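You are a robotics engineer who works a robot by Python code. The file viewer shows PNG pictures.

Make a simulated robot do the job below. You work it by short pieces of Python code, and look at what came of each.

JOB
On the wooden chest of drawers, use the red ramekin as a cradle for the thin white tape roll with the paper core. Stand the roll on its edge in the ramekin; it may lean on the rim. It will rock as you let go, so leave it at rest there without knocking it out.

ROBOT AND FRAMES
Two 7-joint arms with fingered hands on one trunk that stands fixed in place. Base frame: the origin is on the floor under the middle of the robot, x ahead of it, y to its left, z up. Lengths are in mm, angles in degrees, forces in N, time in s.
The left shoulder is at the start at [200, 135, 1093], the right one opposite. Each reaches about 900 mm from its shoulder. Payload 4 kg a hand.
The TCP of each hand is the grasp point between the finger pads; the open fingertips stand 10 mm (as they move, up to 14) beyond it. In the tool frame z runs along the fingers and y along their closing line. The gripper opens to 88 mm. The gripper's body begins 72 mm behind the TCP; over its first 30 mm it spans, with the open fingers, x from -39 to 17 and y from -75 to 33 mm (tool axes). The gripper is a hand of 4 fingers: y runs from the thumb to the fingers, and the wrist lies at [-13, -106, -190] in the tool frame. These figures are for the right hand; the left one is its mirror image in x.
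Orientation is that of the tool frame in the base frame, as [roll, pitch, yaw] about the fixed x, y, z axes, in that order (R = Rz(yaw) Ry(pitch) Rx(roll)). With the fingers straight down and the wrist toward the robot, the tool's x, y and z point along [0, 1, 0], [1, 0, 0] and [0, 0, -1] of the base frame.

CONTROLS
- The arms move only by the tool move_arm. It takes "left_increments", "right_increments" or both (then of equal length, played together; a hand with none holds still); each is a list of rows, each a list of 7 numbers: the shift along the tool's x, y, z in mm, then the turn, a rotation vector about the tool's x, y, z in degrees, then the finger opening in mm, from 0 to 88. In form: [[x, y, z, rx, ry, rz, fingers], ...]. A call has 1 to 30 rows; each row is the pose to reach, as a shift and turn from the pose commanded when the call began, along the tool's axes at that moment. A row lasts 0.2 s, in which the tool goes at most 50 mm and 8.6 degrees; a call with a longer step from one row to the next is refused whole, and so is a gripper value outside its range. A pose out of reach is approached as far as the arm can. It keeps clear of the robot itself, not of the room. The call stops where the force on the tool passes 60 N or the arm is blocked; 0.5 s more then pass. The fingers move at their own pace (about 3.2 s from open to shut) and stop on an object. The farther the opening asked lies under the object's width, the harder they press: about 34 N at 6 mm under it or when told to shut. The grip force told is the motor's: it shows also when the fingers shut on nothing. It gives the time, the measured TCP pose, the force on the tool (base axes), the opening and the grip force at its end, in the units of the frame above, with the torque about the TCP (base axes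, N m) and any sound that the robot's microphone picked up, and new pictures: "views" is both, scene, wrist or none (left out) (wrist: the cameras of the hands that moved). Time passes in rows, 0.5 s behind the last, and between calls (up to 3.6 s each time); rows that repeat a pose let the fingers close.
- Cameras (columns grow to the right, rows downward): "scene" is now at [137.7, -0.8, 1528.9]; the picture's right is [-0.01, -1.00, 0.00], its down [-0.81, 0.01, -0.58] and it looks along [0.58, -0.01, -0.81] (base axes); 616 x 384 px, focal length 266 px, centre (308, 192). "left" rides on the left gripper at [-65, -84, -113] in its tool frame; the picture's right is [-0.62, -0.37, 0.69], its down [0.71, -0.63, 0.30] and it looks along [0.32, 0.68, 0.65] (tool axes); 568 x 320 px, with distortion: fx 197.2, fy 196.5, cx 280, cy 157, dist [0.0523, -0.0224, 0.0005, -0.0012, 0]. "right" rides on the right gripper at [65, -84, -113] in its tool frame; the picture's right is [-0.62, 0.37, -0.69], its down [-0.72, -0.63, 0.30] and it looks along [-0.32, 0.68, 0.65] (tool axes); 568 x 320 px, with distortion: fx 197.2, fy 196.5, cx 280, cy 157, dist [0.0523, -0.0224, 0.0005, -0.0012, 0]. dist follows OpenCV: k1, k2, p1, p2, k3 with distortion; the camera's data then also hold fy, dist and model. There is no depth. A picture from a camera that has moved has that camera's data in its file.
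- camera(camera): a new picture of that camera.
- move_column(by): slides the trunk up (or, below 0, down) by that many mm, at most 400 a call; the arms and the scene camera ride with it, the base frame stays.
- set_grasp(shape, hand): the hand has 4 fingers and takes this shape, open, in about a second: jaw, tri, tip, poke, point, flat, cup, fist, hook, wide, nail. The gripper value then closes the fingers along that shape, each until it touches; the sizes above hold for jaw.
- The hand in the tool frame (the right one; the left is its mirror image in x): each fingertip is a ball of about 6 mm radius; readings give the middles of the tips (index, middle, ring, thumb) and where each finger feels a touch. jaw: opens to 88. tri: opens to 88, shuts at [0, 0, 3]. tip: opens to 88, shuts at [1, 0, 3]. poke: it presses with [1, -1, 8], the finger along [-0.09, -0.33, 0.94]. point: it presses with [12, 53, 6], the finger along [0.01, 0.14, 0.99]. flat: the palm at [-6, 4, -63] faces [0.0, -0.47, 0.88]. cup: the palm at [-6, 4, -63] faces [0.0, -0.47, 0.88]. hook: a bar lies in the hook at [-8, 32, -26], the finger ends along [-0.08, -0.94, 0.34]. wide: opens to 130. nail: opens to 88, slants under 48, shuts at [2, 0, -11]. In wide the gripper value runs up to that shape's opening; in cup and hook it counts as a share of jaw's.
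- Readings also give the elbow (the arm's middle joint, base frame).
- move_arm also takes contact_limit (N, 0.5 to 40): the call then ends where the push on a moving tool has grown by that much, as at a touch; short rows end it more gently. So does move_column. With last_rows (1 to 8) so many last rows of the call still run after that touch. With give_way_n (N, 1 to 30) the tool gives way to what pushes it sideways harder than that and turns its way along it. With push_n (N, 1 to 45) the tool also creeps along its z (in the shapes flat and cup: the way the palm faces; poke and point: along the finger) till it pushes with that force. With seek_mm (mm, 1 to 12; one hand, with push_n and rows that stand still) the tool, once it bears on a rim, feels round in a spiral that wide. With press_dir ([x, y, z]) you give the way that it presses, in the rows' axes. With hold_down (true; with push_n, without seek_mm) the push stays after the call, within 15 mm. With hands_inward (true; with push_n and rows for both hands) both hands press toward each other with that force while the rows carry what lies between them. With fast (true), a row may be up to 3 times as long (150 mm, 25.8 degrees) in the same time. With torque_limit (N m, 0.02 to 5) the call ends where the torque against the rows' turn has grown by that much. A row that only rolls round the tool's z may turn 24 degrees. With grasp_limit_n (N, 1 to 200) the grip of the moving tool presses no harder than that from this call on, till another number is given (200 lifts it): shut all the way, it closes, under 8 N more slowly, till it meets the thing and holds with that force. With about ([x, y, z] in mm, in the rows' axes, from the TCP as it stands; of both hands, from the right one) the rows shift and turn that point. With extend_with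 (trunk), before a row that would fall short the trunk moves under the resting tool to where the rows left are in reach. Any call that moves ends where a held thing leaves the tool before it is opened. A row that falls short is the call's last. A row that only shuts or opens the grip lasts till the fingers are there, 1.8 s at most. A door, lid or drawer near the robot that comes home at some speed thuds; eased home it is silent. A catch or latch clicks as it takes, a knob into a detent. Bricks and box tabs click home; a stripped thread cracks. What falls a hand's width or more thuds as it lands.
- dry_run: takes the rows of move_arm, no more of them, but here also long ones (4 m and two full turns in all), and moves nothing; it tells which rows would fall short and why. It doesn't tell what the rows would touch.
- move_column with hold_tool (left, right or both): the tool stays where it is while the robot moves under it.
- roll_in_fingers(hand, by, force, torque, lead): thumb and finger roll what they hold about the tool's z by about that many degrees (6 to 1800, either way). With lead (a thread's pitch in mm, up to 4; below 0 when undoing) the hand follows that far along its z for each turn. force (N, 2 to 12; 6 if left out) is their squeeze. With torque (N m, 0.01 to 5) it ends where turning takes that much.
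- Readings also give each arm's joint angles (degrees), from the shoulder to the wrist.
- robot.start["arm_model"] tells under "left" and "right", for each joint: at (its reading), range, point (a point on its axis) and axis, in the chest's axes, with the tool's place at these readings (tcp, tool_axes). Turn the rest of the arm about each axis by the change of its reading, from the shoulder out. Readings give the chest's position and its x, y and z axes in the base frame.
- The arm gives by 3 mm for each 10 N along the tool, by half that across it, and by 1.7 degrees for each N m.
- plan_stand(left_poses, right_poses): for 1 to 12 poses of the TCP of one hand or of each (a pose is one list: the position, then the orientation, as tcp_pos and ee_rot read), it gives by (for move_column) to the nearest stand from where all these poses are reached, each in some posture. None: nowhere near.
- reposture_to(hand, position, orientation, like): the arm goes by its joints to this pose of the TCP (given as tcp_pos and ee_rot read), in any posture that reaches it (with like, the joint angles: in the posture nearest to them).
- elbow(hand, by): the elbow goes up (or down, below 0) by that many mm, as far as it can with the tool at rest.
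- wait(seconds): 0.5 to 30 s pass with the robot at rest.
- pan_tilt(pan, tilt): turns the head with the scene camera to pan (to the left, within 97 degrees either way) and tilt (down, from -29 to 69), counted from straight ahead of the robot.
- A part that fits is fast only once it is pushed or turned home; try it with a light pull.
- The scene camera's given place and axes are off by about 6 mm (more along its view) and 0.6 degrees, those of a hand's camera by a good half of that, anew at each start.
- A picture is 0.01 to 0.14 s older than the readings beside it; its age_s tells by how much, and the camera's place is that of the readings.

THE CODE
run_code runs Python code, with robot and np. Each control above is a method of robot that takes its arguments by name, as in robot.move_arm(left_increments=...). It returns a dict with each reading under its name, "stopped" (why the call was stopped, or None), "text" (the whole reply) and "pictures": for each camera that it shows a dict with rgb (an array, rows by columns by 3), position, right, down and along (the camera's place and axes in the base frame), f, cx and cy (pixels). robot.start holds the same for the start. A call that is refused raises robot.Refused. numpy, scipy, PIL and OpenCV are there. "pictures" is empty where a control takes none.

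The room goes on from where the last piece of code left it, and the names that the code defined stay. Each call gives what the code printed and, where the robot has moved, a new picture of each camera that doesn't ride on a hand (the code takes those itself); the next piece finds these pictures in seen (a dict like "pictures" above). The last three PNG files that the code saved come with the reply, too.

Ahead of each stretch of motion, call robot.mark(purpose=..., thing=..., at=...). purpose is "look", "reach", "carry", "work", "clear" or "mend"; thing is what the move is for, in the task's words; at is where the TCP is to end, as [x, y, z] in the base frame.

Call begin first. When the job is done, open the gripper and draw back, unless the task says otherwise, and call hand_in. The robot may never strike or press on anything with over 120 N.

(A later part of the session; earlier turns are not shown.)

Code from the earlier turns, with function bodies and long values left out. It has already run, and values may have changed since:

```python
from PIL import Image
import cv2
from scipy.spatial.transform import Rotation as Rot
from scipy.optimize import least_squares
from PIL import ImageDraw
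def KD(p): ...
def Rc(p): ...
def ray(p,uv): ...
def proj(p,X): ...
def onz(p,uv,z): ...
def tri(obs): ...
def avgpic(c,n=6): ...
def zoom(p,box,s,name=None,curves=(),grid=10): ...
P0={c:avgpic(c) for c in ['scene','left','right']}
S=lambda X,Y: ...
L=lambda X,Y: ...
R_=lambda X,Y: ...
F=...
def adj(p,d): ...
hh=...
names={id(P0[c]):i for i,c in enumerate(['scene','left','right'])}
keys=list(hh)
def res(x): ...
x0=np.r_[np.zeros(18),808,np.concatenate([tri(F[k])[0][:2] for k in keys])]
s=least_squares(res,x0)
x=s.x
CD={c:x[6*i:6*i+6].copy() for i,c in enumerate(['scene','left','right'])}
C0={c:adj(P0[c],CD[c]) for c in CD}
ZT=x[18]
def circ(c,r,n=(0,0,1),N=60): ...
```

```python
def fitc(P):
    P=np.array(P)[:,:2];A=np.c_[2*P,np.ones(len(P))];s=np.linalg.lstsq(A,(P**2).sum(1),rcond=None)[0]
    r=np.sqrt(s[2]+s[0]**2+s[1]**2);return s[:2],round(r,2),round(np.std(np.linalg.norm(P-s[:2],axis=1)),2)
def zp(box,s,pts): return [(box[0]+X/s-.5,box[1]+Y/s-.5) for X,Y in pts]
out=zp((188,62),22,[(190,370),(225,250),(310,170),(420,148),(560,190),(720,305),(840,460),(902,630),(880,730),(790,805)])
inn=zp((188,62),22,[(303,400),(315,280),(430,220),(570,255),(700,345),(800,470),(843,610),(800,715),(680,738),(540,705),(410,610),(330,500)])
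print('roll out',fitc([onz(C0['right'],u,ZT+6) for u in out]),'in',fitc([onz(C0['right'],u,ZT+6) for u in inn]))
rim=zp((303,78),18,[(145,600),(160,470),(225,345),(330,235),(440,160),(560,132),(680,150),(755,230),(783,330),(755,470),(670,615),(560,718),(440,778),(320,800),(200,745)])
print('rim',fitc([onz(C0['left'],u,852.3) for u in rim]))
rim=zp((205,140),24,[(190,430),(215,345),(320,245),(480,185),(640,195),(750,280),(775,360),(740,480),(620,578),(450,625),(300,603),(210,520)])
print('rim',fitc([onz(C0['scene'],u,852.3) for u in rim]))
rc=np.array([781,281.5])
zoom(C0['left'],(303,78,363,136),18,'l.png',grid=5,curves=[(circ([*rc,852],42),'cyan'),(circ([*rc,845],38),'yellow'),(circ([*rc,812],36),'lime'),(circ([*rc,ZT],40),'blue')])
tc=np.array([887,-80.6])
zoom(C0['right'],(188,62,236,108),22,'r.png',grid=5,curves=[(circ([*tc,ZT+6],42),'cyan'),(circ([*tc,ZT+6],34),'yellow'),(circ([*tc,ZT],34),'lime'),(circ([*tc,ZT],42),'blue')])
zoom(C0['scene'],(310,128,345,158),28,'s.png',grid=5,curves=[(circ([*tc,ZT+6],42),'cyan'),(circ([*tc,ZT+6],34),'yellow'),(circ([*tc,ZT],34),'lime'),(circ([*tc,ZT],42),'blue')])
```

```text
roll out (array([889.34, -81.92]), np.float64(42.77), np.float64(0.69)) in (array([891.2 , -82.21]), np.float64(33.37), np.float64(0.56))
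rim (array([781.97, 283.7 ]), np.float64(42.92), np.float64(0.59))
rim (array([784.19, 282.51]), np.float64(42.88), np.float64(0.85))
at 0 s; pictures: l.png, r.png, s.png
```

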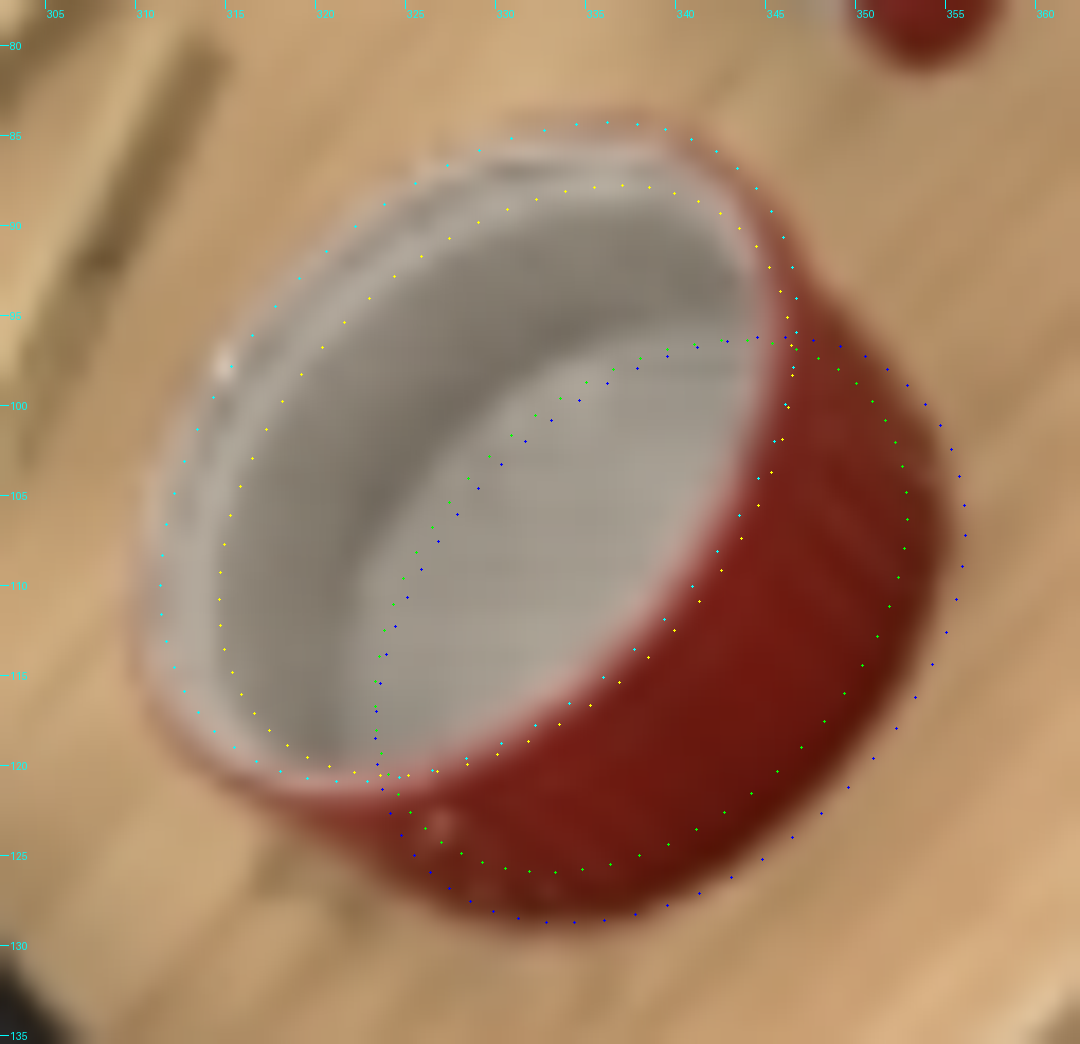

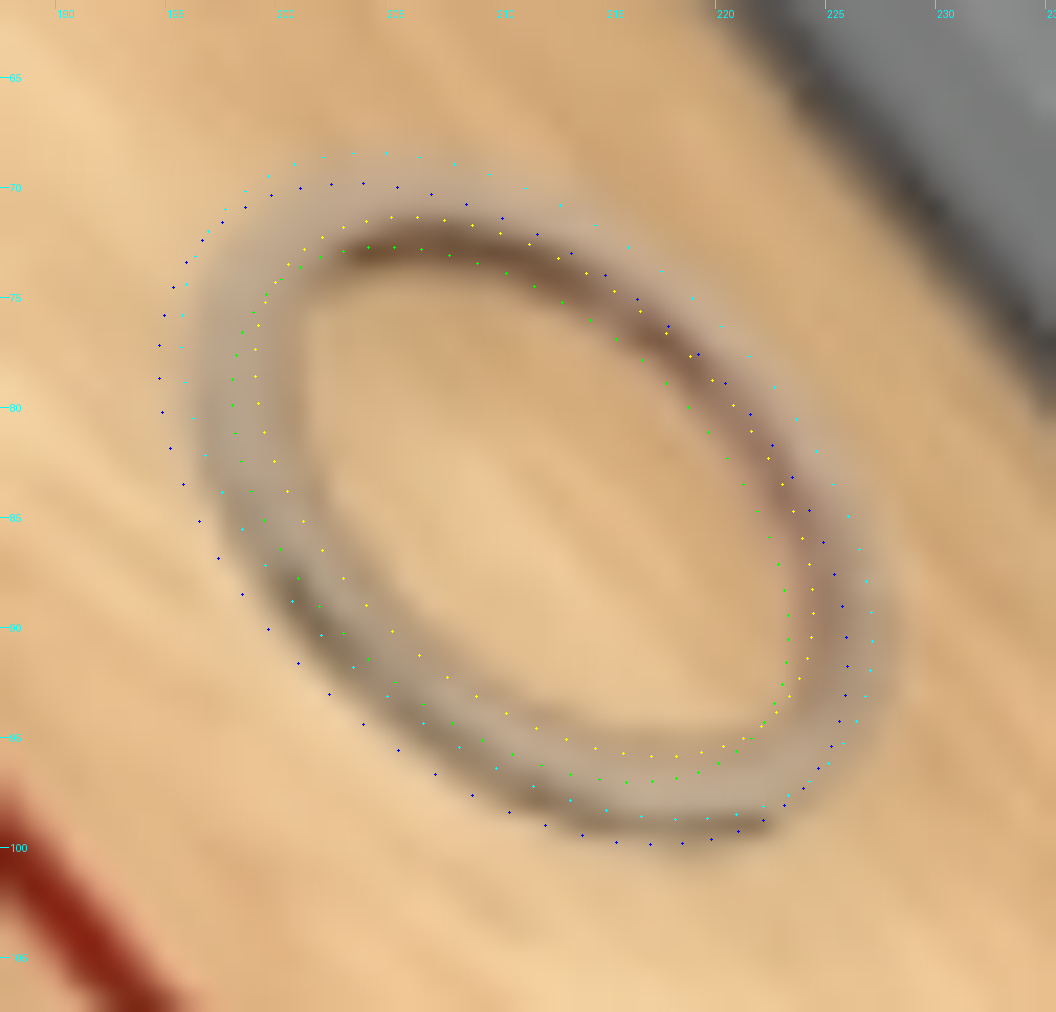

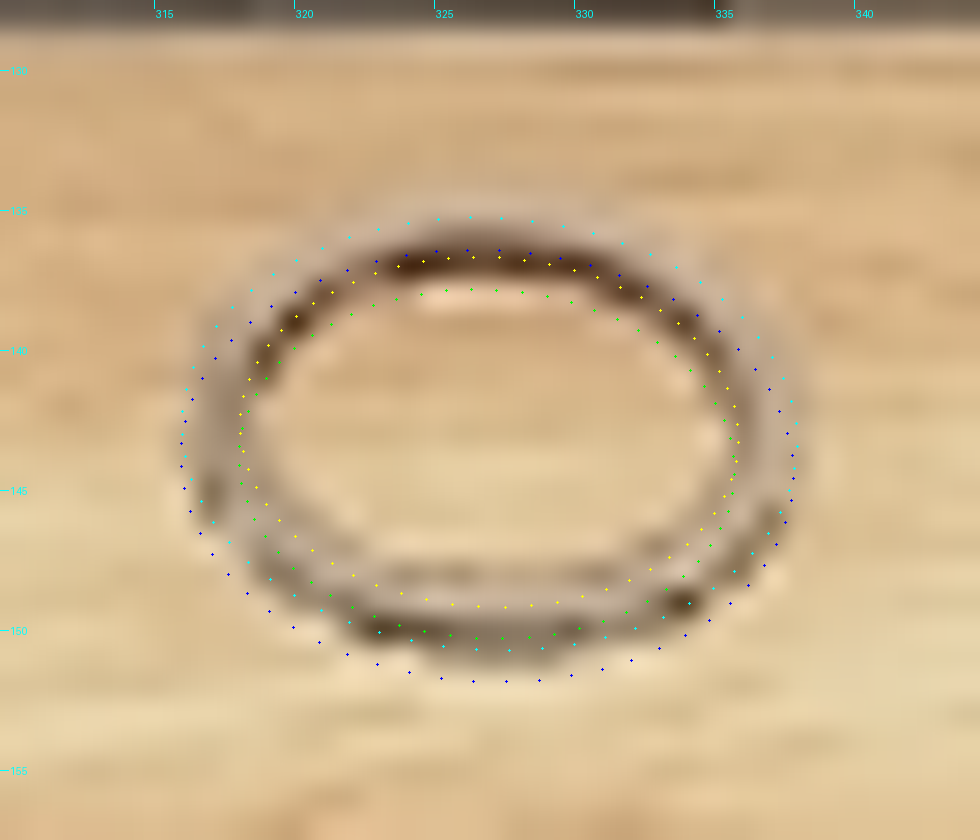

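```python
from scipy.spatial.transform import Slerp
tc=np.array([890,-82.]); rc=np.array([783,283.])
for z in (895,905,915,925):
    print(z,fitc([onz(C0['scene'],S(*u)[1],z) for u in [(583,210),(610,160),(685,135),(765,160),(790,205),(755,262),(680,278),(610,262)]]),
      fitc([onz(C0['left'],L(*u)[1],z) for u in [(675,10),(678,65),(710,95),(790,75),(880,15)]]+[onz(C0['right'],R_(*u)[1],z) for u in [(405,5),(520,80),(640,120),(690,85),(690,15)]]))
def Rdown(yaw):
    a=np.radians(yaw); y=np.array([np.cos(a),np.sin(a),0]); z=np.array([0,0,-1.]); return np.c_[np.cross(y,z),y,z]
def Rside(yaw,roll):
    a=np.radians(yaw); z=np.array([np.cos(a),np.sin(a),0]); y=np.array([0,0,1.]); return np.c_[np.cross(y,z),y,z]@Rot.from_euler('z',roll,degrees=True).as_matrix()
def eul(R): return Rot.from_matrix(R).as_euler('xyz',degrees=True)
def pose(r,h='right'): return np.array(r[h+'_tcp_pos'],float),Rot.from_euler('xyz',r[h+'_ee_rot'],degrees=True).as_matrix()
def row(cur,p,R,g):
    p0,R0=cur; return [*map(float,R0.T@(p-p0)),*map(float,Rot.from_matrix(R0.T@R).as_rotvec(degrees=True)),float(g)]
cur=pose(robot.start)
Rg=Rdown(20); pg=np.r_[tc,808]-38*Rg[:,1]
for yaw in (20,40,60):
  for roll in (150,175):
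    Rf=Rside(yaw,roll); pf=np.r_[rc,863]-38*Rf[:,1]+8*Rf[:,2]
    Rm=Slerp([0,1],Rot.from_matrix([Rg,Rside(yaw,120)]))(.6).as_matrix()
    rows=[row(cur,pg+[0,0,60],Rg,20),row(cur,pg,Rg,20),row(cur,pg+[0,0,150],Rg,20),row(cur,np.array([800,80,1020]),Rm,20),row(cur,pf+[0,0,90],Rf,20),row(cur,pf,Rf,20)]
    d=robot.dry_run(right_increments=rows); print(yaw,roll,d['text'])
print(d)
```

```text
895 (array([804.23,  85.36]), np.float64(39.0), np.float64(0.77)) (array([805.39,  84.65]), np.float64(38.23), np.float64(1.51))
905 (array([793.73,  84.01]), np.float64(38.39), np.float64(0.76)) (array([794.78,  84.77]), np.float64(42.54), np.float64(2.17))
915 (array([783.24,  82.65]), np.float64(37.77), np.float64(0.75)) (array([784.14,  84.97]), np.float64(47.48), np.float64(3.42))
925 (array([772.74,  81.3 ]), np.float64(37.16), np.float64(0.73)) (array([773.5 ,  85.18]), np.float64(52.88), np.float64(4.42))
20 150 every row is in reach
right fingertips at the last pose, as now bent (base frame): [[794.0, 277.0, 857.0], [791.0, 289.0, 849.0], [784.0, 299.0, 842.0], [775.0, 328.0, 940.0]]
20 175 every row is in reach
right fingertips at the last pose, as now bent (base frame): [[793.0, 281.0, 853.0], [789.0, 294.0, 851.0], [781.0, 307.0, 850.0], [787.0, 294.0, 951.0]]
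40 150 every row is in reach
right fingertips at the last pose, as now bent (base frame): [[795.0, 282.0, 857.0], [789.0, 292.0, 849.0], [779.0, 299.0, 842.0], [760.0, 323.0, 940.0]]
40 175 every row is in reach
right fingertips at the last pose, as now bent (base frame): [[793.0, 285.0, 853.0], [785.0, 296.0, 851.0], [773.0, 305.0, 850.0], [783.0, 295.0, 951.0]]
60 150 every row is in reach
right fingertips at the last pose, as now bent (base frame): [[795.0, 287.0, 857.0], [785.0, 294.0, 849.0], [773.0, 297.0, 842.0], [748.0, 313.0, 940.0]]
60 175 every row is in reach
right fingertips at the last pose, as now bent (base frame): [[791.0, 289.0, 853.0], [780.0, 297.0, 851.0], [766.0, 301.0, 850.0], [779.0, 295.0, 951.0]]
{'stopped': None, 'text': 'every row is in reach\nright fingertips at the last pose, as now bent (base frame): [[791.0, 289.0, 853.0], [780.0, 297.0, 851.0], [766.0, 301.0, 850.0], [779.0, 295.0, 951.0]]', 'every row is in reach': '', 'right fingertips at the last pose, as now bent (base frame)': [[791.0, 289.0, 853.0], [780.0, 297.0, 851.0], [766.0, 301.0, 850.0], [779.0, 295.0, 951.0]], 'pictures': {}}
at 0 s; pictures: scene
```

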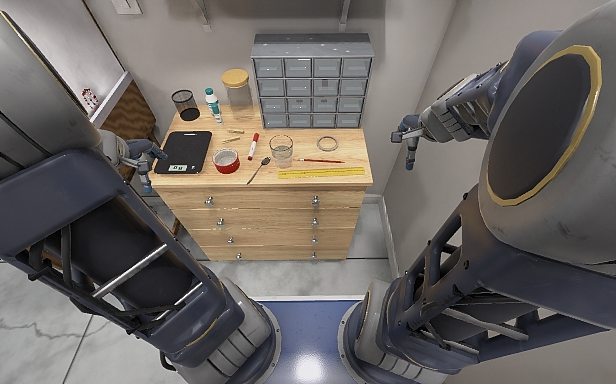

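```python
from scipy.interpolate import CubicSpline
def ease(t): return t*t*(3-2*t)
def bez(P,t):
    P=[np.array(p,float) for p in P]
    while len(P)>1: P=[a*(1-t)+b*t for a,b in zip(P,P[1:])]
    return P[0]
def path(cur,ctrl,R1,g0,g1,n):
    sl=Slerp([0,1],Rot.from_matrix([cur[1],R1]))
    return [row(cur,bez([cur[0],*ctrl],ease(i/n)),sl(ease(i/n)).as_matrix(),g0+(g1-g0)*min(1,1.3*i/n)) for i in range(1,n+1)]
ph=pg+[0,0,45]
robot.mark(purpose='reach',thing='thin white tape roll',at=[float(v) for v in pg])
r=robot.set_grasp(shape='nail',hand='right'); print(r['right_fingertips'])
cur=pose(r)
r=robot.move_arm(right_increments=path(cur,[ph+[-30,-10,170],ph],Rg,88,22,16),views='both')
cmd=(ph.copy(),Rg.copy())
print(r['text'])
P1={c:avgpic(c) for c in ['scene','right']}; r1=r
zoom(P1['right'],(0,0,568,320),3,'r.png',grid=50)
zoom(P1['scene'],(270,90,390,200),8,'s.png')
```

```text
[[-0.1, 48.6, 1.3], [-7.9, -3.0, -35.5], [-20.2, -6.0, -41.4], [-0.1, -49.6, 1.4]]
time_s: 5.2
left_tcp_pos: [543.0, 356.4, 1054.8]
left_ee_rot: [-179.9, 0.0, 90.0]
left_force: [-0.3, -0.1, -0.3]
left_wrist_torque: [0.02, -0.02, -0.02]
left_gripper_width: 87.6
left_finger_force: 0.1
left_shape: jaw
left_fingertips: [[-4.9, 48.8, 2.1], [9.0, 50.0, 3.2], [23.6, 50.2, 0.0], [0.9, -49.9, 0.9]]
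left_joint angles: [45.8, 6.8, 1.0, 128.1, 57.9, 29.9, -92.6]
left_elbow: [257.4, 190.8, 1445.5]
right_tcp_pos: [851.5, -94.4, 854.6]
right_ee_rot: [179.8, 0.2, 110.1]
right_force: [-0.1, -0.1, 0.6]
right_wrist_torque: [0.05, 0.03, 0.02]
right_gripper_width: 22.4
right_finger_force: 0.0
right_shape: nail
right_fingertips: [[2.4, 16.0, -10.3], [-8.2, -3.1, -39.8], [-20.9, -5.5, -47.2], [2.4, -18.1, -11.9]]
right_joint angles: [9.9, 56.7, 14.6, 83.8, 25.7, 6.7, -50.3]
right_elbow: [514.5, -183.0, 1259.4]
right joints allow a turn about the tool's z of: [120.0, -70.0]
trunk travel left (down, up): [-548.0, 222.0]
chest position: [201.7, 0.2, 1093.0]
chest axes: [[1.0, 0.0, -0.0015], [0.0, 1.0, -0.0001], [0.0015, 0.0001, 1.0]]
head pan, tilt: [-0.7, 54.5]
at 5 s; pictures: scene, r.png, s.png
```

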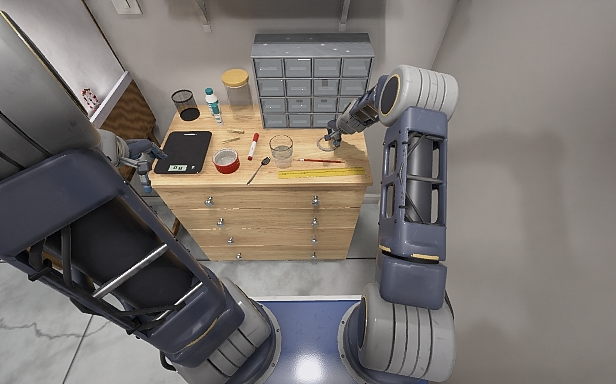

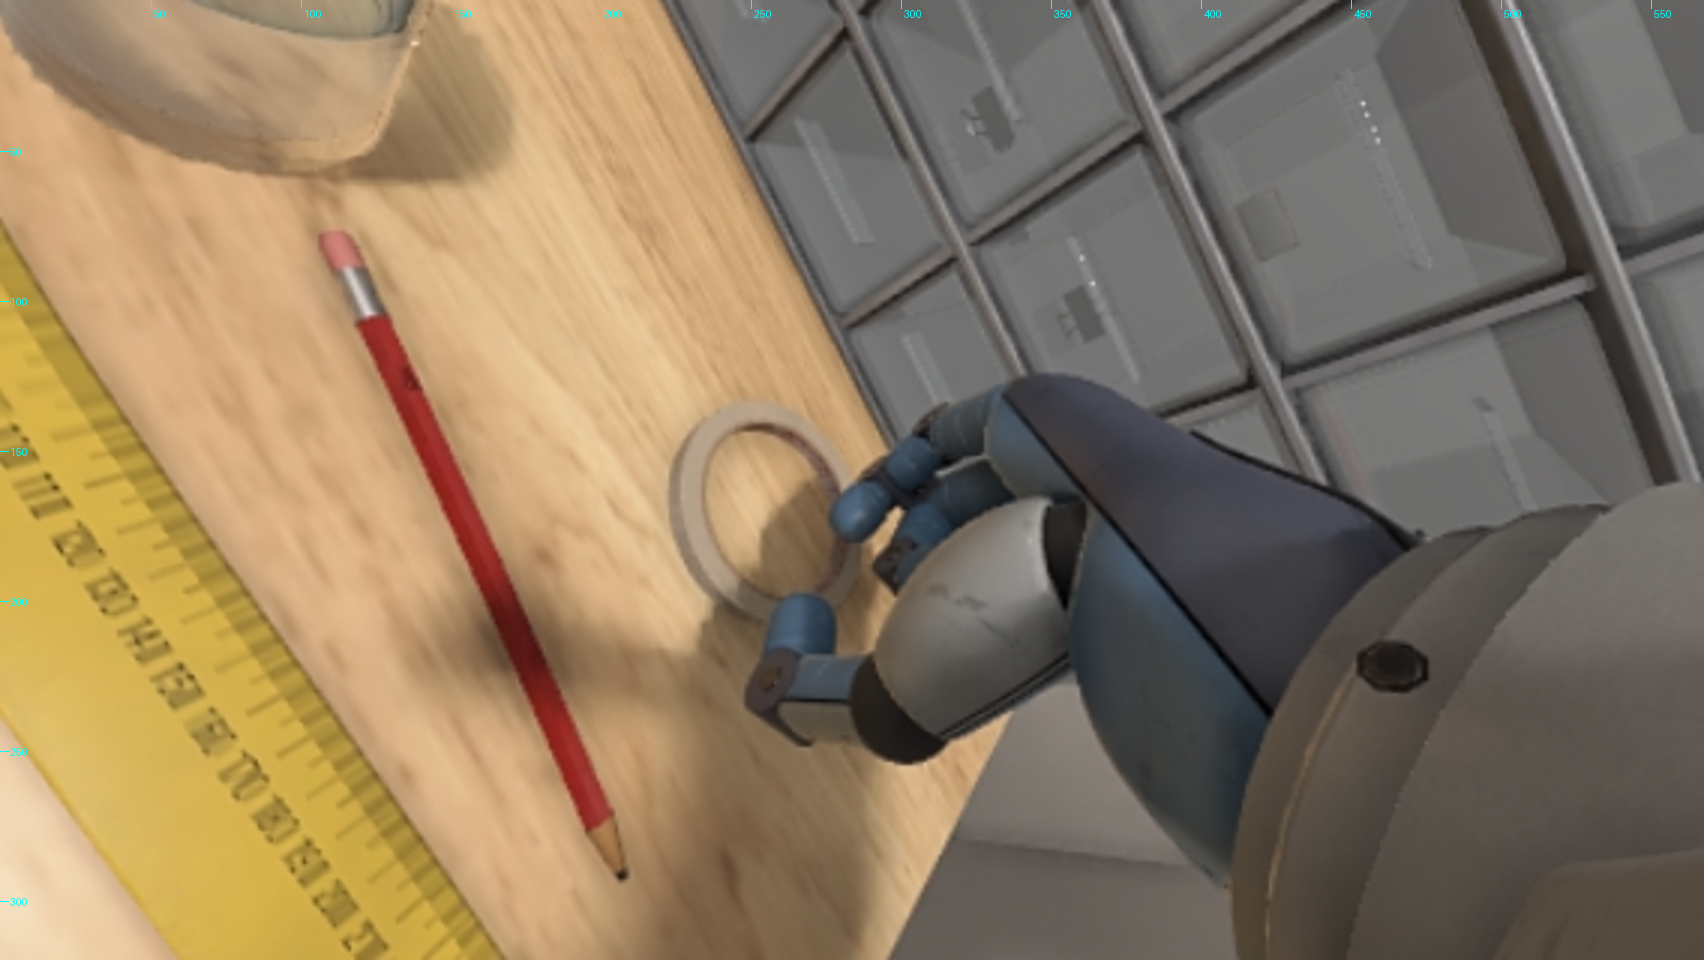

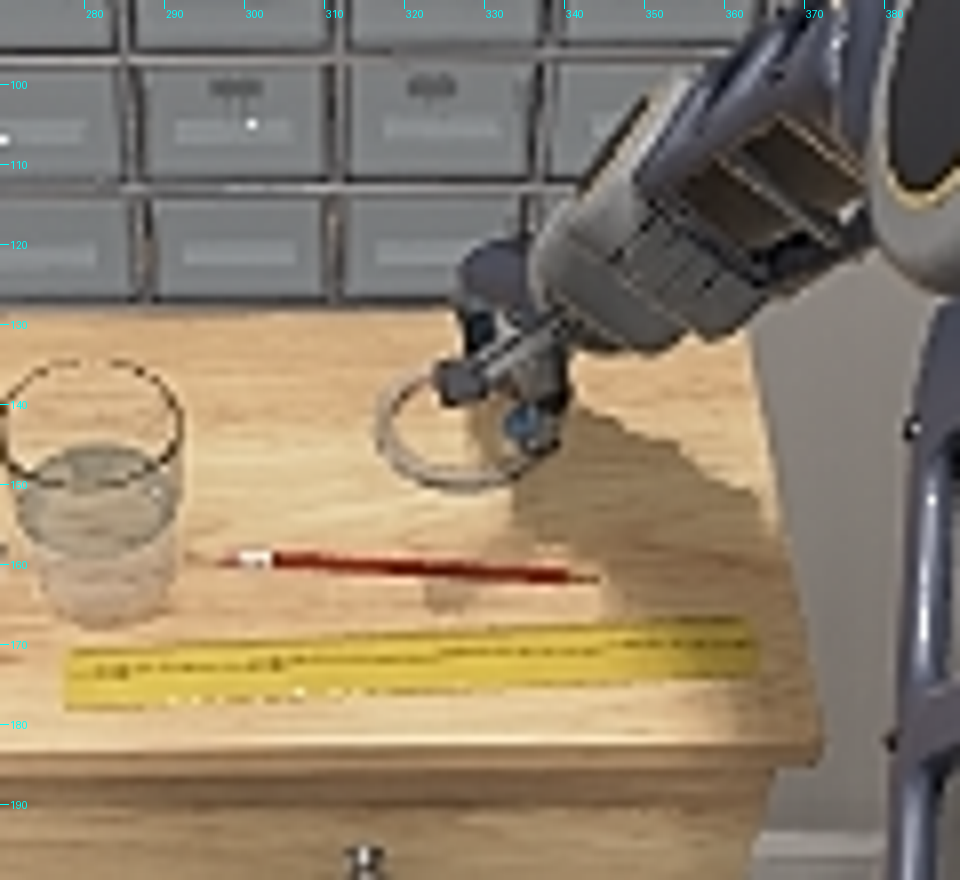

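```python
C1=adj(P1['right'],CD['right'])
p_,Rm_=pose(r1); tips=np.array(r1['right_fingertips'])@Rm_.T+p_
print(tips)
cv=[(circ(t,6,t-C1['position'],30),'red') for t in tips[[0,3]]]
zoom(C1,(215,125,305,225),12,'r.png',grid=5,curves=cv+[(circ([*tc,ZT+6],42.5),'cyan'),(circ([*tc,ZT+6],33.4),'yellow'),(circ([*tc,ZT],42.5),'blue')])
zoom(C1,(215,125,305,225),12,'r2.png',grid=5)
print(tri([(C1,(621/3-.5,878/3-.5)),(C0['right'],F['pencil tip'][1][1])]))
print(tri([(C1,(362/3-.5,291/3-.5)),(C0['right'],R_(658,425)[1])]))
```

```text
[[ 865.65  -86.63  864.95]
 [ 851.23 -103.08  894.42]
 [ 853.31 -115.82  901.85]
 [ 833.62  -98.34  866.43]]
(array([ 798.3, -139.6,  796.7]), [0.0, 0.0])
(array([814. ,  23. , 796.3]), [0.6, 0.6])
at 5 s; pictures: r.png, r2.png
```

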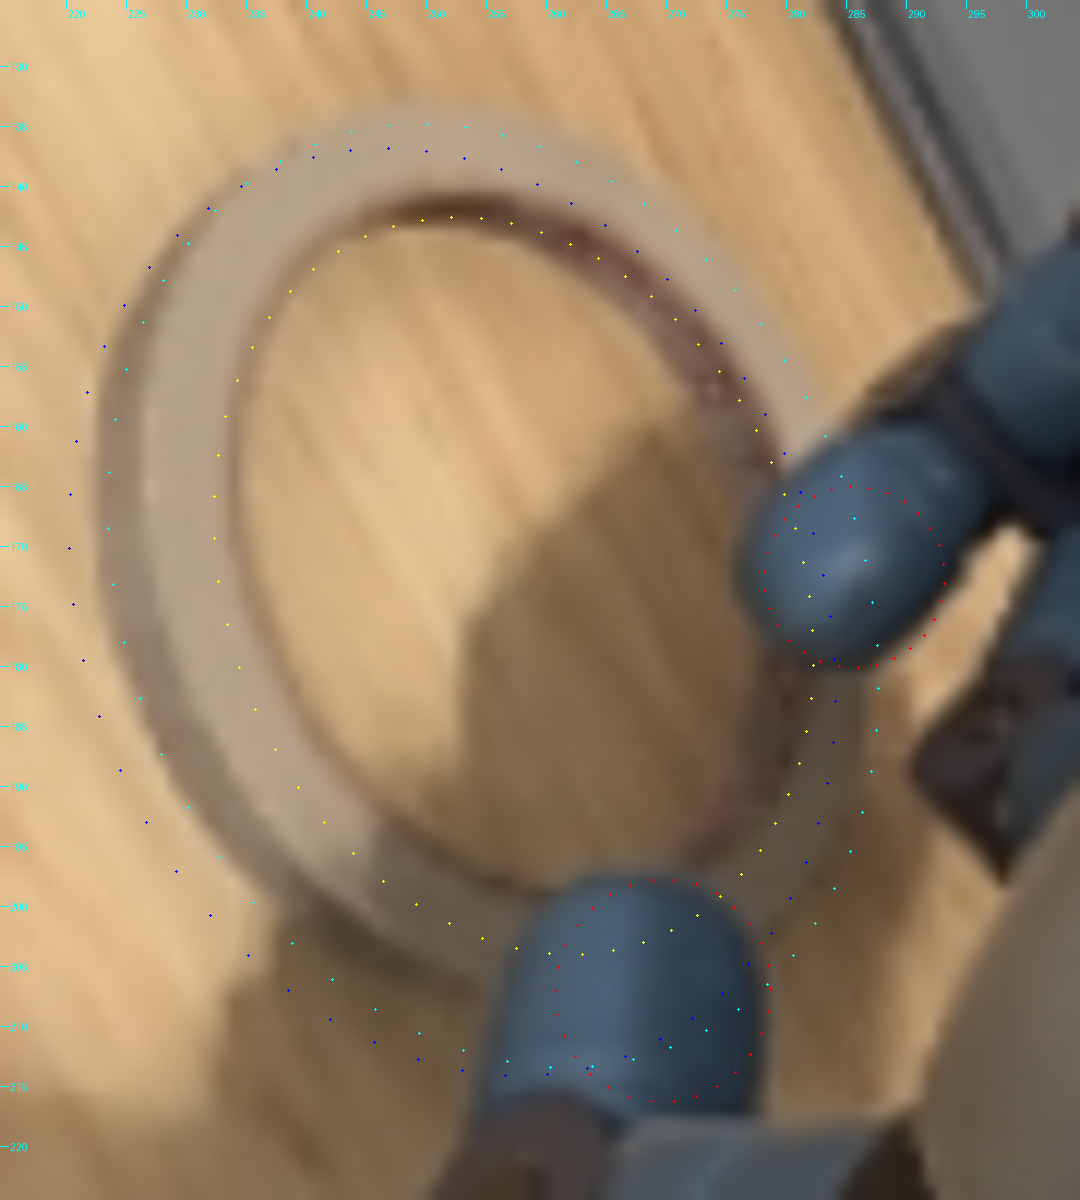

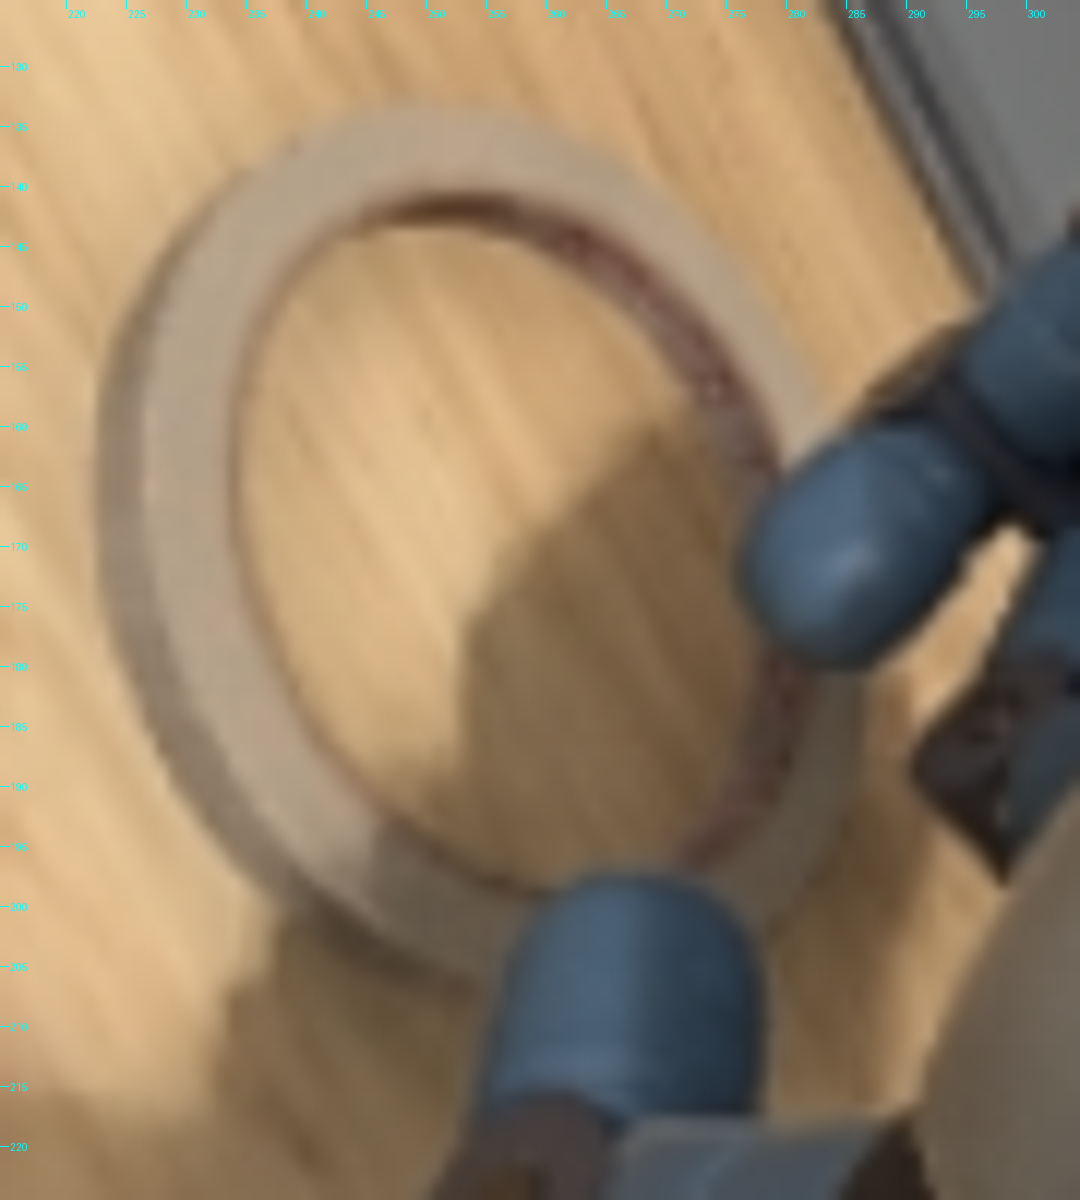

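```python
R1=lambda X,Y:(P1['right'],(X/3-.5,Y/3-.5))
F['pencil tip']=F['pencil tip'][:2]+[R1(623,880)]
F['ferrule']=[S(873,361),R_(658,425),R1(362,291)]
F['cabdiv1']=[S(1175,72),R_(1108,386),R1(843,327)]
F['cabdiv2']=[S(959,73),R_(915,158),R1(747,140)]
F['pcone']=[S(1224,379),R_(992,815),R1(600,822)]
hh.update({'ferrule':3.7,'cabdiv1':5,'cabdiv2':5,'pcone':4}); hh.pop('roll',None)
names[id(P1['right'])]=2; keys=list(hh)
out1=zp((215,125),12,[(143,480),(150,360),(190,250),(260,170),(340,118),(430,100),(530,118),(630,172),(720,255),(800,365),(862,690),(840,810),(790,900),(420,955),(320,885),(230,775),(165,620)])
in1=zp((215,125),12,[(240,480),(252,365),(310,255),(380,205),(470,190),(570,215),(660,280),(740,375),(780,450),(810,690),(795,780),(750,855),(530,890),(450,863),(370,795),(300,700),(255,590)])
bot1=zp((215,125),12,[(95,480),(105,360),(112,620),(160,750),(250,880),(350,955),(450,995)])
rimL=zp((303,78),18,[(145,600),(160,470),(225,345),(330,235),(440,160),(560,132),(680,150),(755,230),(783,330),(755,470),(670,615),(560,718),(440,778),(320,800),(200,745)])
rimS=zp((205,140),24,[(190,430),(215,345),(320,245),(480,185),(640,195),(750,280),(775,360),(740,480),(620,578),(450,625),(300,603),(210,520)])
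def cres(cam,uvs,c,r,n=(0,0,1)):
    Q=proj(cam,circ(c,r,n,240)); T=np.roll(Q,-1,0)-np.roll(Q,1,0); T/=np.linalg.norm(T,axis=1)[:,None]
    o=[]
    for u in np.array(uvs):
        i=np.argmin(((Q-u)**2).sum(1)); d=u-Q[i]; o.append(T[i,0]*d[1]-T[i,1]*d[0])
    return np.array(o)
def res(x):
    cam=lambda p:adj(p,x[6*names[id(p)]:6*names[id(p)]+6])
    r=list(x[:6]/[4,4,7,.45,.45,.45])+list(x[6:12]/[2.3,2.3,3.5,.3,.3,.3])+list(x[12:18]/[2.3,2.3,3.5,.25,.25,.25])
    for j,k in enumerate(keys):
        X=[x[28+2*j],x[29+2*j],x[18]+hh[k]]
        for p,uv in F[k]: r+=list((proj(cam(p),X)[0]-uv)/.6)
    z=x[18];c=x[19:21];ro,ri,h=x[21:24]
    r+=list(cres(cam(P1['right']),out1,[*c,z+h],ro)/.6)+list(cres(cam(P1['right']),in1,[*c,z+h],ri)/.6)+list(cres(cam(P1['right']),bot1,[*c,z],ro)/.6)
    r+=list(cres(cam(P0['right']),out,[*c,z+h],ro)/.8)+list(cres(cam(P0['right']),inn,[*c,z+h],ri)/.8)
    r+=list(cres(cam(P0['left']),rimL,x[24:27],x[27])/.8)+list(cres(cam(P0['scene']),rimS,x[24:27],x[27])/.8)
    r+=list((proj(cam(P1['right']),tips[0])[0]-zp((215,125),12,[(835,572)])[0])/1.2)
    return np.array(r)
x0=np.r_[np.zeros(18),795,900,-80,42.5,33,6,783,283,850,43,np.concatenate([tri(F[k])[0][:2] for k in keys])]
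s=least_squares(res,x0,diff_step=None); x=s.x; sd=np.sqrt(np.diag(np.linalg.inv(s.jac.T@s.jac)))
print(x[:18].reshape(3,6),s.cost);print(x[18:28]);print(sd[18:28])
for j,k in enumerate(keys): print(k,x[28+2*j:30+2*j])
print(s.fun[18:].round(1))
```

```text
[[ 17.73  -3.83 -15.35  -0.22   2.18   1.72]
 [ -2.86   5.11  -1.69   1.26   0.09   0.89]
 [  1.87  -1.18 -11.75   0.47   0.6   -1.27]] 1002.6040502016298
[811.28 883.94 -77.83  40.76  32.54   6.85 754.5  295.82 876.03  40.26]
[2.53 2.6  1.01 0.38 0.3  0.56 4.58 1.79 4.43 0.73]
ruler fl [717.85 109.61]
ruler bl [750.39 111.17]
ruler fr [ 729.12 -196.99]
ruler br [ 762.14 -194.17]
corner [ 692.64 -217.87]
pencil tip [ 785.53 -131.67]
knot [747.75 140.33]
marker [844.46 216.66]
spoon end [686.96 215.37]
cab l [969.94 192.2 ]
cab r [ 970.67 -207.05]
ferrule [803.15  22.03]
cabdiv1 [971.63 -28.38]
cabdiv2 [971.15  65.56]
pcone [ 787.32 -117.  ]
[  3.4  -3.   -0.3  -2.   -2.3  -1.1   3.2  -2.1  -0.6  -1.6  -2.   -0.7   3.5   2.9  -0.3  -3.    2.6   3.2   0.2  -2.7   1.9   3.2   0.3  -2.2
   4.2   1.7   0.3  -2.7  -0.4  -0.1   3.4  -2.7  -0.3  -1.4  -2.   -0.9   3.5  -0.8  -0.2   2.2   2.5  -2.3   0.4   2.    3.2  -0.3  -0.4   2.1
   6.1   1.9  -1.8  -4.6   6.3  -1.6   2.8   0.6  -1.   -1.8 -26.3   0.6   0.9   3.9   3.2   6.1 -24.8   0.1   1.7   5.8   0.5   4.7   4.5   1.3
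   0.6  -2.5  -0.5  -0.2  -0.6  -0.1   0.1  -0.2   0.6   0.9   0.5  -0.3  -0.9  -0.7  -2.   -1.1  -0.5  -0.    0.3   0.2  -0.4  -1.   -0.6   0.1
   0.3   0.   -0.3  -1.1  -1.1  -0.8  -0.3   1.8   3.   -0.3   0.3  -0.4  -0.6  -0.8  -0.1   1.1  -0.2   0.    0.4  -0.2  -0.6   1.9   1.    0.9
   1.1   0.7   0.1  -0.1   0.6   0.7   0.7  -0.2   0.6   0.7   0.4   0.2   0.3   0.7   0.8  -0.2   0.1   0.2   0.2  -0.7   0.    0.2   0.1   0.4
  -0.2  -0.3  -0.7  -0.3  -0.3  -0.2  -0.2  -0.5  -0.4  -0.9   0.5   0.5   0.3   0.4   0.4   0.1   0.3   0.9   1.1   1.2   1.3   0.8   2.   -0.5]
at 5 s; pictures: none, as the robot has not moved
```

```python
F['cabdiv1'][0]=S(959,73);F['cabdiv2'][0]=S(745,75)
x0=np.r_[np.zeros(18),795,900,-80,42.5,33,6,783,283,850,43,np.concatenate([tri(F[k])[0][:2] for k in keys])]
s=least_squares(res,x0,loss='soft_l1',f_scale=1.5); x=s.x; sd=np.sqrt(np.diag(np.linalg.inv(s.jac.T@s.jac)))
print(x[:18].reshape(3,6),s.cost);print(x[18:28]);print(sd[18:28])
for j,k in enumerate(keys): print(k,x[28+2*j:30+2*j])
print(s.fun[18:].round(1))
```

```text
[[-2.43  1.02 -5.05 -0.59  0.22  0.13]
 [-1.24  1.82  4.73  0.54  0.21 -0.16]
 [ 1.47  1.21 -1.72 -0.22 -0.17 -0.06]] 24.008188690014634
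[797.53 900.85 -80.95  43.05  34.28   7.34 792.37 290.65 842.97  43.81]
[2.83 2.96 1.   0.42 0.34 0.59 5.39 2.05 5.19 0.84]
ruler fl [725.79 103.05]
ruler bl [758.51 104.56]
ruler fr [ 742.63 -208.27]
ruler br [ 776.18 -205.41]
corner [ 705.71 -229.64]
pencil tip [ 798.37 -139.66]
knot [755.94 134.3 ]
marker [863.33 205.99]
spoon end [700.49 208.96]
cab l [991.62 177.66]
cab r [ 990.06 -220.23]
ferrule [812.98  20.36]
cabdiv1 [993.62 -21.37]
cabdiv2 [991.86  75.71]
pcone [ 799.93 -124.22]
[ 0.3 -0.1 -0.1 -0.6 -0.3 -0.3 -0.5  0.7 -0.3  0.4  0.2  0.8  0.8  0.  -0.2 -0.4 -0.8  0.5  0.5  0.2 -0.2 -0.1  0.   0.1 -0.3  0.3 -0.1 -0.6  0.2
  0.2 -0.5  0.5  0.4  0.7  0.7 -0.1  0.4 -0.2  0.   0.3 -0.1 -0.3  0.1  0.  -0.2 -0.3  0.2  0.   0.  -0.7 -0.4  0.3 -0.5 -0.2  0.6 -0.4 -0.2  0.1
  0.8 -1.3 -1.  -0.5  0.   0.3  1.1 -0.9 -0.2 -0.4 -0.2  0.1 -0.3  0.2 -0.  -0.7  0.1  0.2 -0.2  0.2  0.2 -0.4  0.2  0.5  0.3 -0.2 -0.5 -0.1 -1.2
 -0.4 -0.2 -0.2  0.3  0.5  0.  -0.6 -0.3  0.1  0.1 -0.1 -0.3 -0.8 -0.5 -0.1  0.4  2.3  3.3 -0.4  0.3 -0.2 -0.3 -0.3 -0.   1.  -0.1  0.   0.2 -0.5
 -1.   1.5  0.3  0.   0.3  0.1 -0.2 -0.4  0.2  0.1 -0.  -0.5  0.   0.1 -0.  -0.1  0.1  0.4  0.2 -0.7 -0.2 -0.  -0.  -0.4  0.2  0.3  0.1  0.3 -0.2
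 -0.2 -0.3  0.2  0.3  0.4  0.4  0.   0.1 -0.4 -0.4  0.   0.3  0.6  0.6 -0.1 -0.5 -0.2 -0.2 -0.   0.  -0.5  0.1 -0.1]
at 5 s; pictures: none, as the robot has not moved
```

```python
CD={c:x[6*i:6*i+6].copy() for i,c in enumerate(['scene','left','right'])}; XB=x.copy()
tc=np.array([902,-81.])
def brief(r):
    print({k:v for k,v in r.items() if (not k.startswith('left') and k not in('text','pictures','chest axes','head pan, tilt','trunk travel left (down, up)'))})
pg=np.r_[tc,800]-37.7*Rg[:,1]-2.4*Rg[:,0]
robot.mark(purpose='reach',thing='thin white tape roll',at=[float(pg[0]),float(pg[1]),792.])
cur=pose(r)
r=robot.move_arm(right_increments=path(cur,[pg+[0,0,35],pg],Rg,22,22,7),contact_limit=4,views='wrist'); brief(r)
C2=adj(r['pictures']['right'],CD['right'])
zoom(C2,(190,80,330,240),7,'r.png',curves=[(circ([*XB[19:21],XB[18]+7.3],43),'cyan'),(circ([*XB[19:21],XB[18]+7.3],34.3),'yellow')])
```

```text
{'stopped': None, 'time_s': 8.2, 'right_tcp_pos': [867.5, -97.2, 800.0], 'right_ee_rot': [-179.6, 0.0, 110.0], 'right_force': [1.1, -0.2, -0.4], 'right_wrist_torque': [0.04, 0.0, 0.0], 'right_gripper_width': 22.4, 'right_finger_force': 0.1, 'right_shape': 'nail', 'right_fingertips': [[2.4, 16.0, -10.3], [-8.2, -3.1, -39.8], [-20.9, -5.5, -47.2], [2.4, -18.1, -11.9]], 'right_joint angles': [9.6, 65.3, 14.7, 76.2, 24.4, 6.5, -50.8], 'right_elbow': [537.7, -185.2, 1212.8], "right joints allow a turn about the tool's z of": [110.0, -60.0], 'chest position': [201.7, 0.3, 1093.0]}
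at 8 s; pictures: scene, r.png
```

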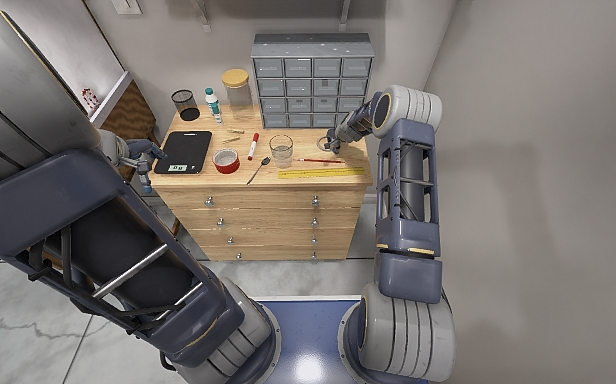

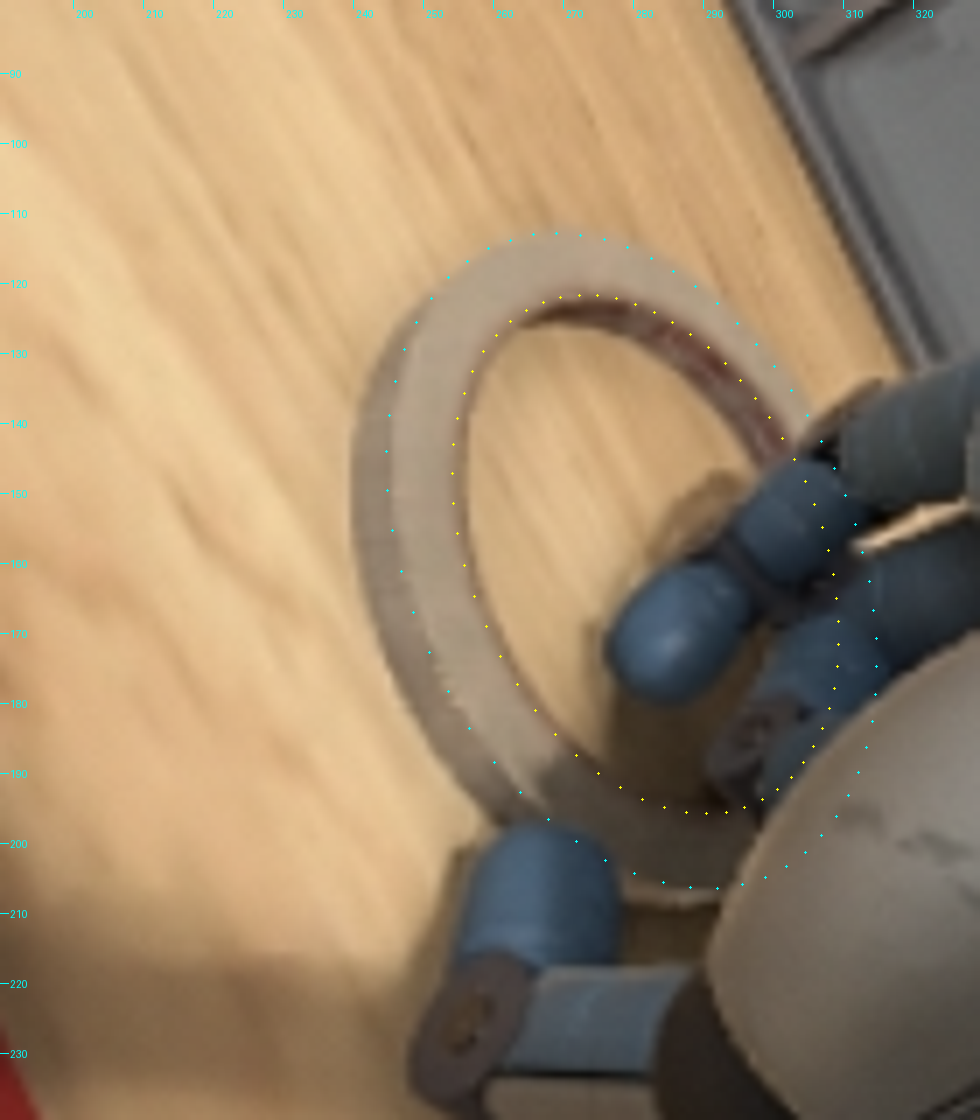

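```python
r=robot.move_arm(right_increments=[[0,0,0,0,0,0,22]]*6,push_n=3,views='wrist'); brief(r)
C2=adj(r['pictures']['right'],CD['right'])
zoom(C2,(190,80,330,240),6,'r.png',curves=[(circ([*XB[19:21],XB[18]+7.3],43),'cyan'),(circ([*XB[19:21],XB[18]+7.3],34.3),'yellow')])
```

```text
{'stopped': None, 'time_s': 9.8, 'right_tcp_pos': [869.0, -97.1, 795.9], 'right_ee_rot': [-179.7, -0.1, 110.0], 'right_force': [0.4, -0.7, 3.2], 'right_mean force': [0.18, 0.15, 0.88], 'right_wrist_torque': [0.06, -0.04, -0.02], 'right_gripper_width': 22.9, 'right_finger_force': 0.0, 'right_shape': 'nail', 'right_fingertips': [[1.8, 16.3, -11.0], [-8.2, -3.1, -39.8], [-20.9, -5.5, -47.2], [2.4, -18.1, -11.9]], 'right_touch': [[5.8, 13.4, -4.8], None, None, None], 'right_joint angles': [9.8, 66.2, 15.1, 75.8, 24.1, 6.0, -51.0], 'right_elbow': [542.0, -183.8, 1204.7], "right joints allow a turn about the tool's z of": [110.0, -60.0], 'chest position': [201.6, 0.3, 1093.1]}
at 10 s; pictures: scene, r.png
```

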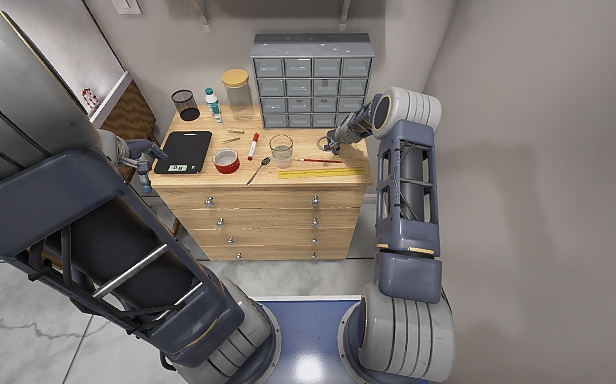

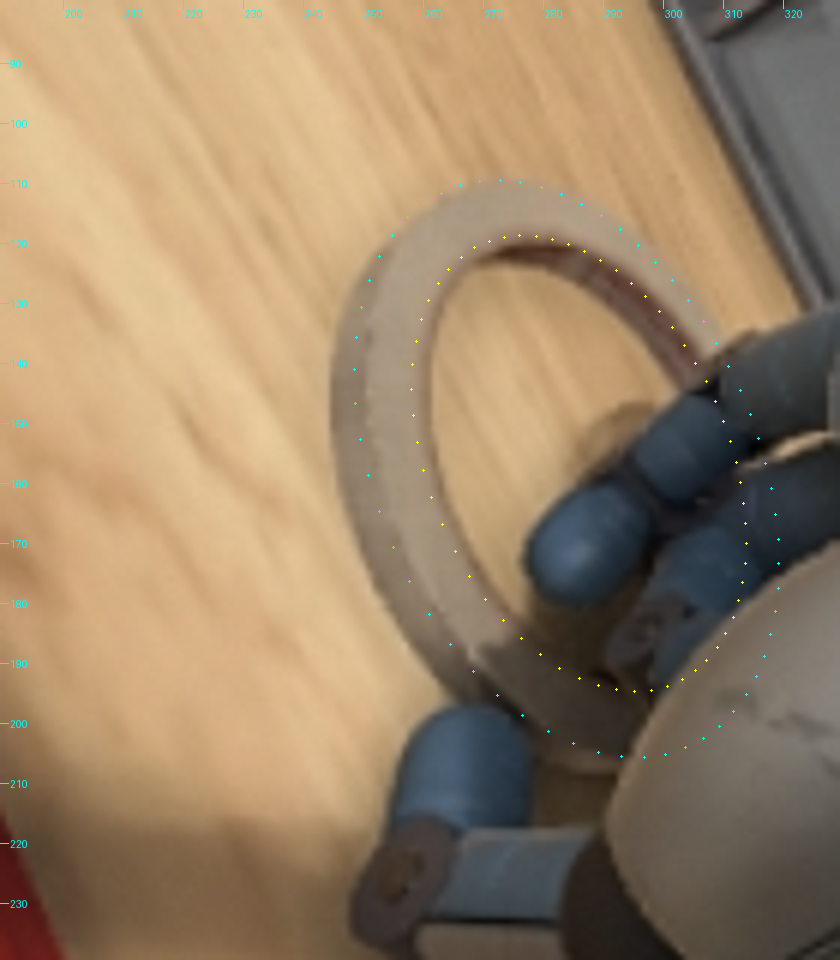

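```python
r=robot.move_arm(right_increments=[[0,0,0,0,0,0,0]]*3,push_n=3,grasp_limit_n=5,views='wrist'); brief(r)
C2=adj(r['pictures']['right'],CD['right'])
zoom(C2,(190,80,330,240),6,'r.png',curves=[(circ([*XB[19:21],XB[18]+7.3],43),'cyan'),(circ([*XB[19:21],XB[18]+7.3],34.3),'yellow')])
```

```text
{'stopped': None, 'time_s': 12.1, 'right_tcp_pos': [868.5, -97.1, 796.3], 'right_ee_rot': [-179.7, -0.1, 110.2], 'right_force': [-1.5, 0.3, 3.6], 'right_mean force': [-0.24, -0.07, 3.48], 'right_wrist_torque': [0.07, -0.05, 0.01], 'right_gripper_width': 5.1, 'right_finger_force': 5.1, 'right_shape': 'nail', 'right_fingertips': [[2.6, 4.5, -10.9], [-6.4, -2.8, -47.1], [-21.0, -5.3, -52.3], [1.9, -14.2, -11.7]], 'right_touch': [[1.6, 3.0, -5.5], None, None, [1.9, -9.2, -10.7]], 'right_joint angles': [9.9, 66.1, 15.2, 75.9, 24.1, 6.0, -51.1], 'right_elbow': [541.6, -187.3, 1204.7], "right joints allow a turn about the tool's z of": [110.0, -60.0], 'chest position': [201.6, 0.3, 1093.1]}
at 12 s; pictures: scene, r.png
```

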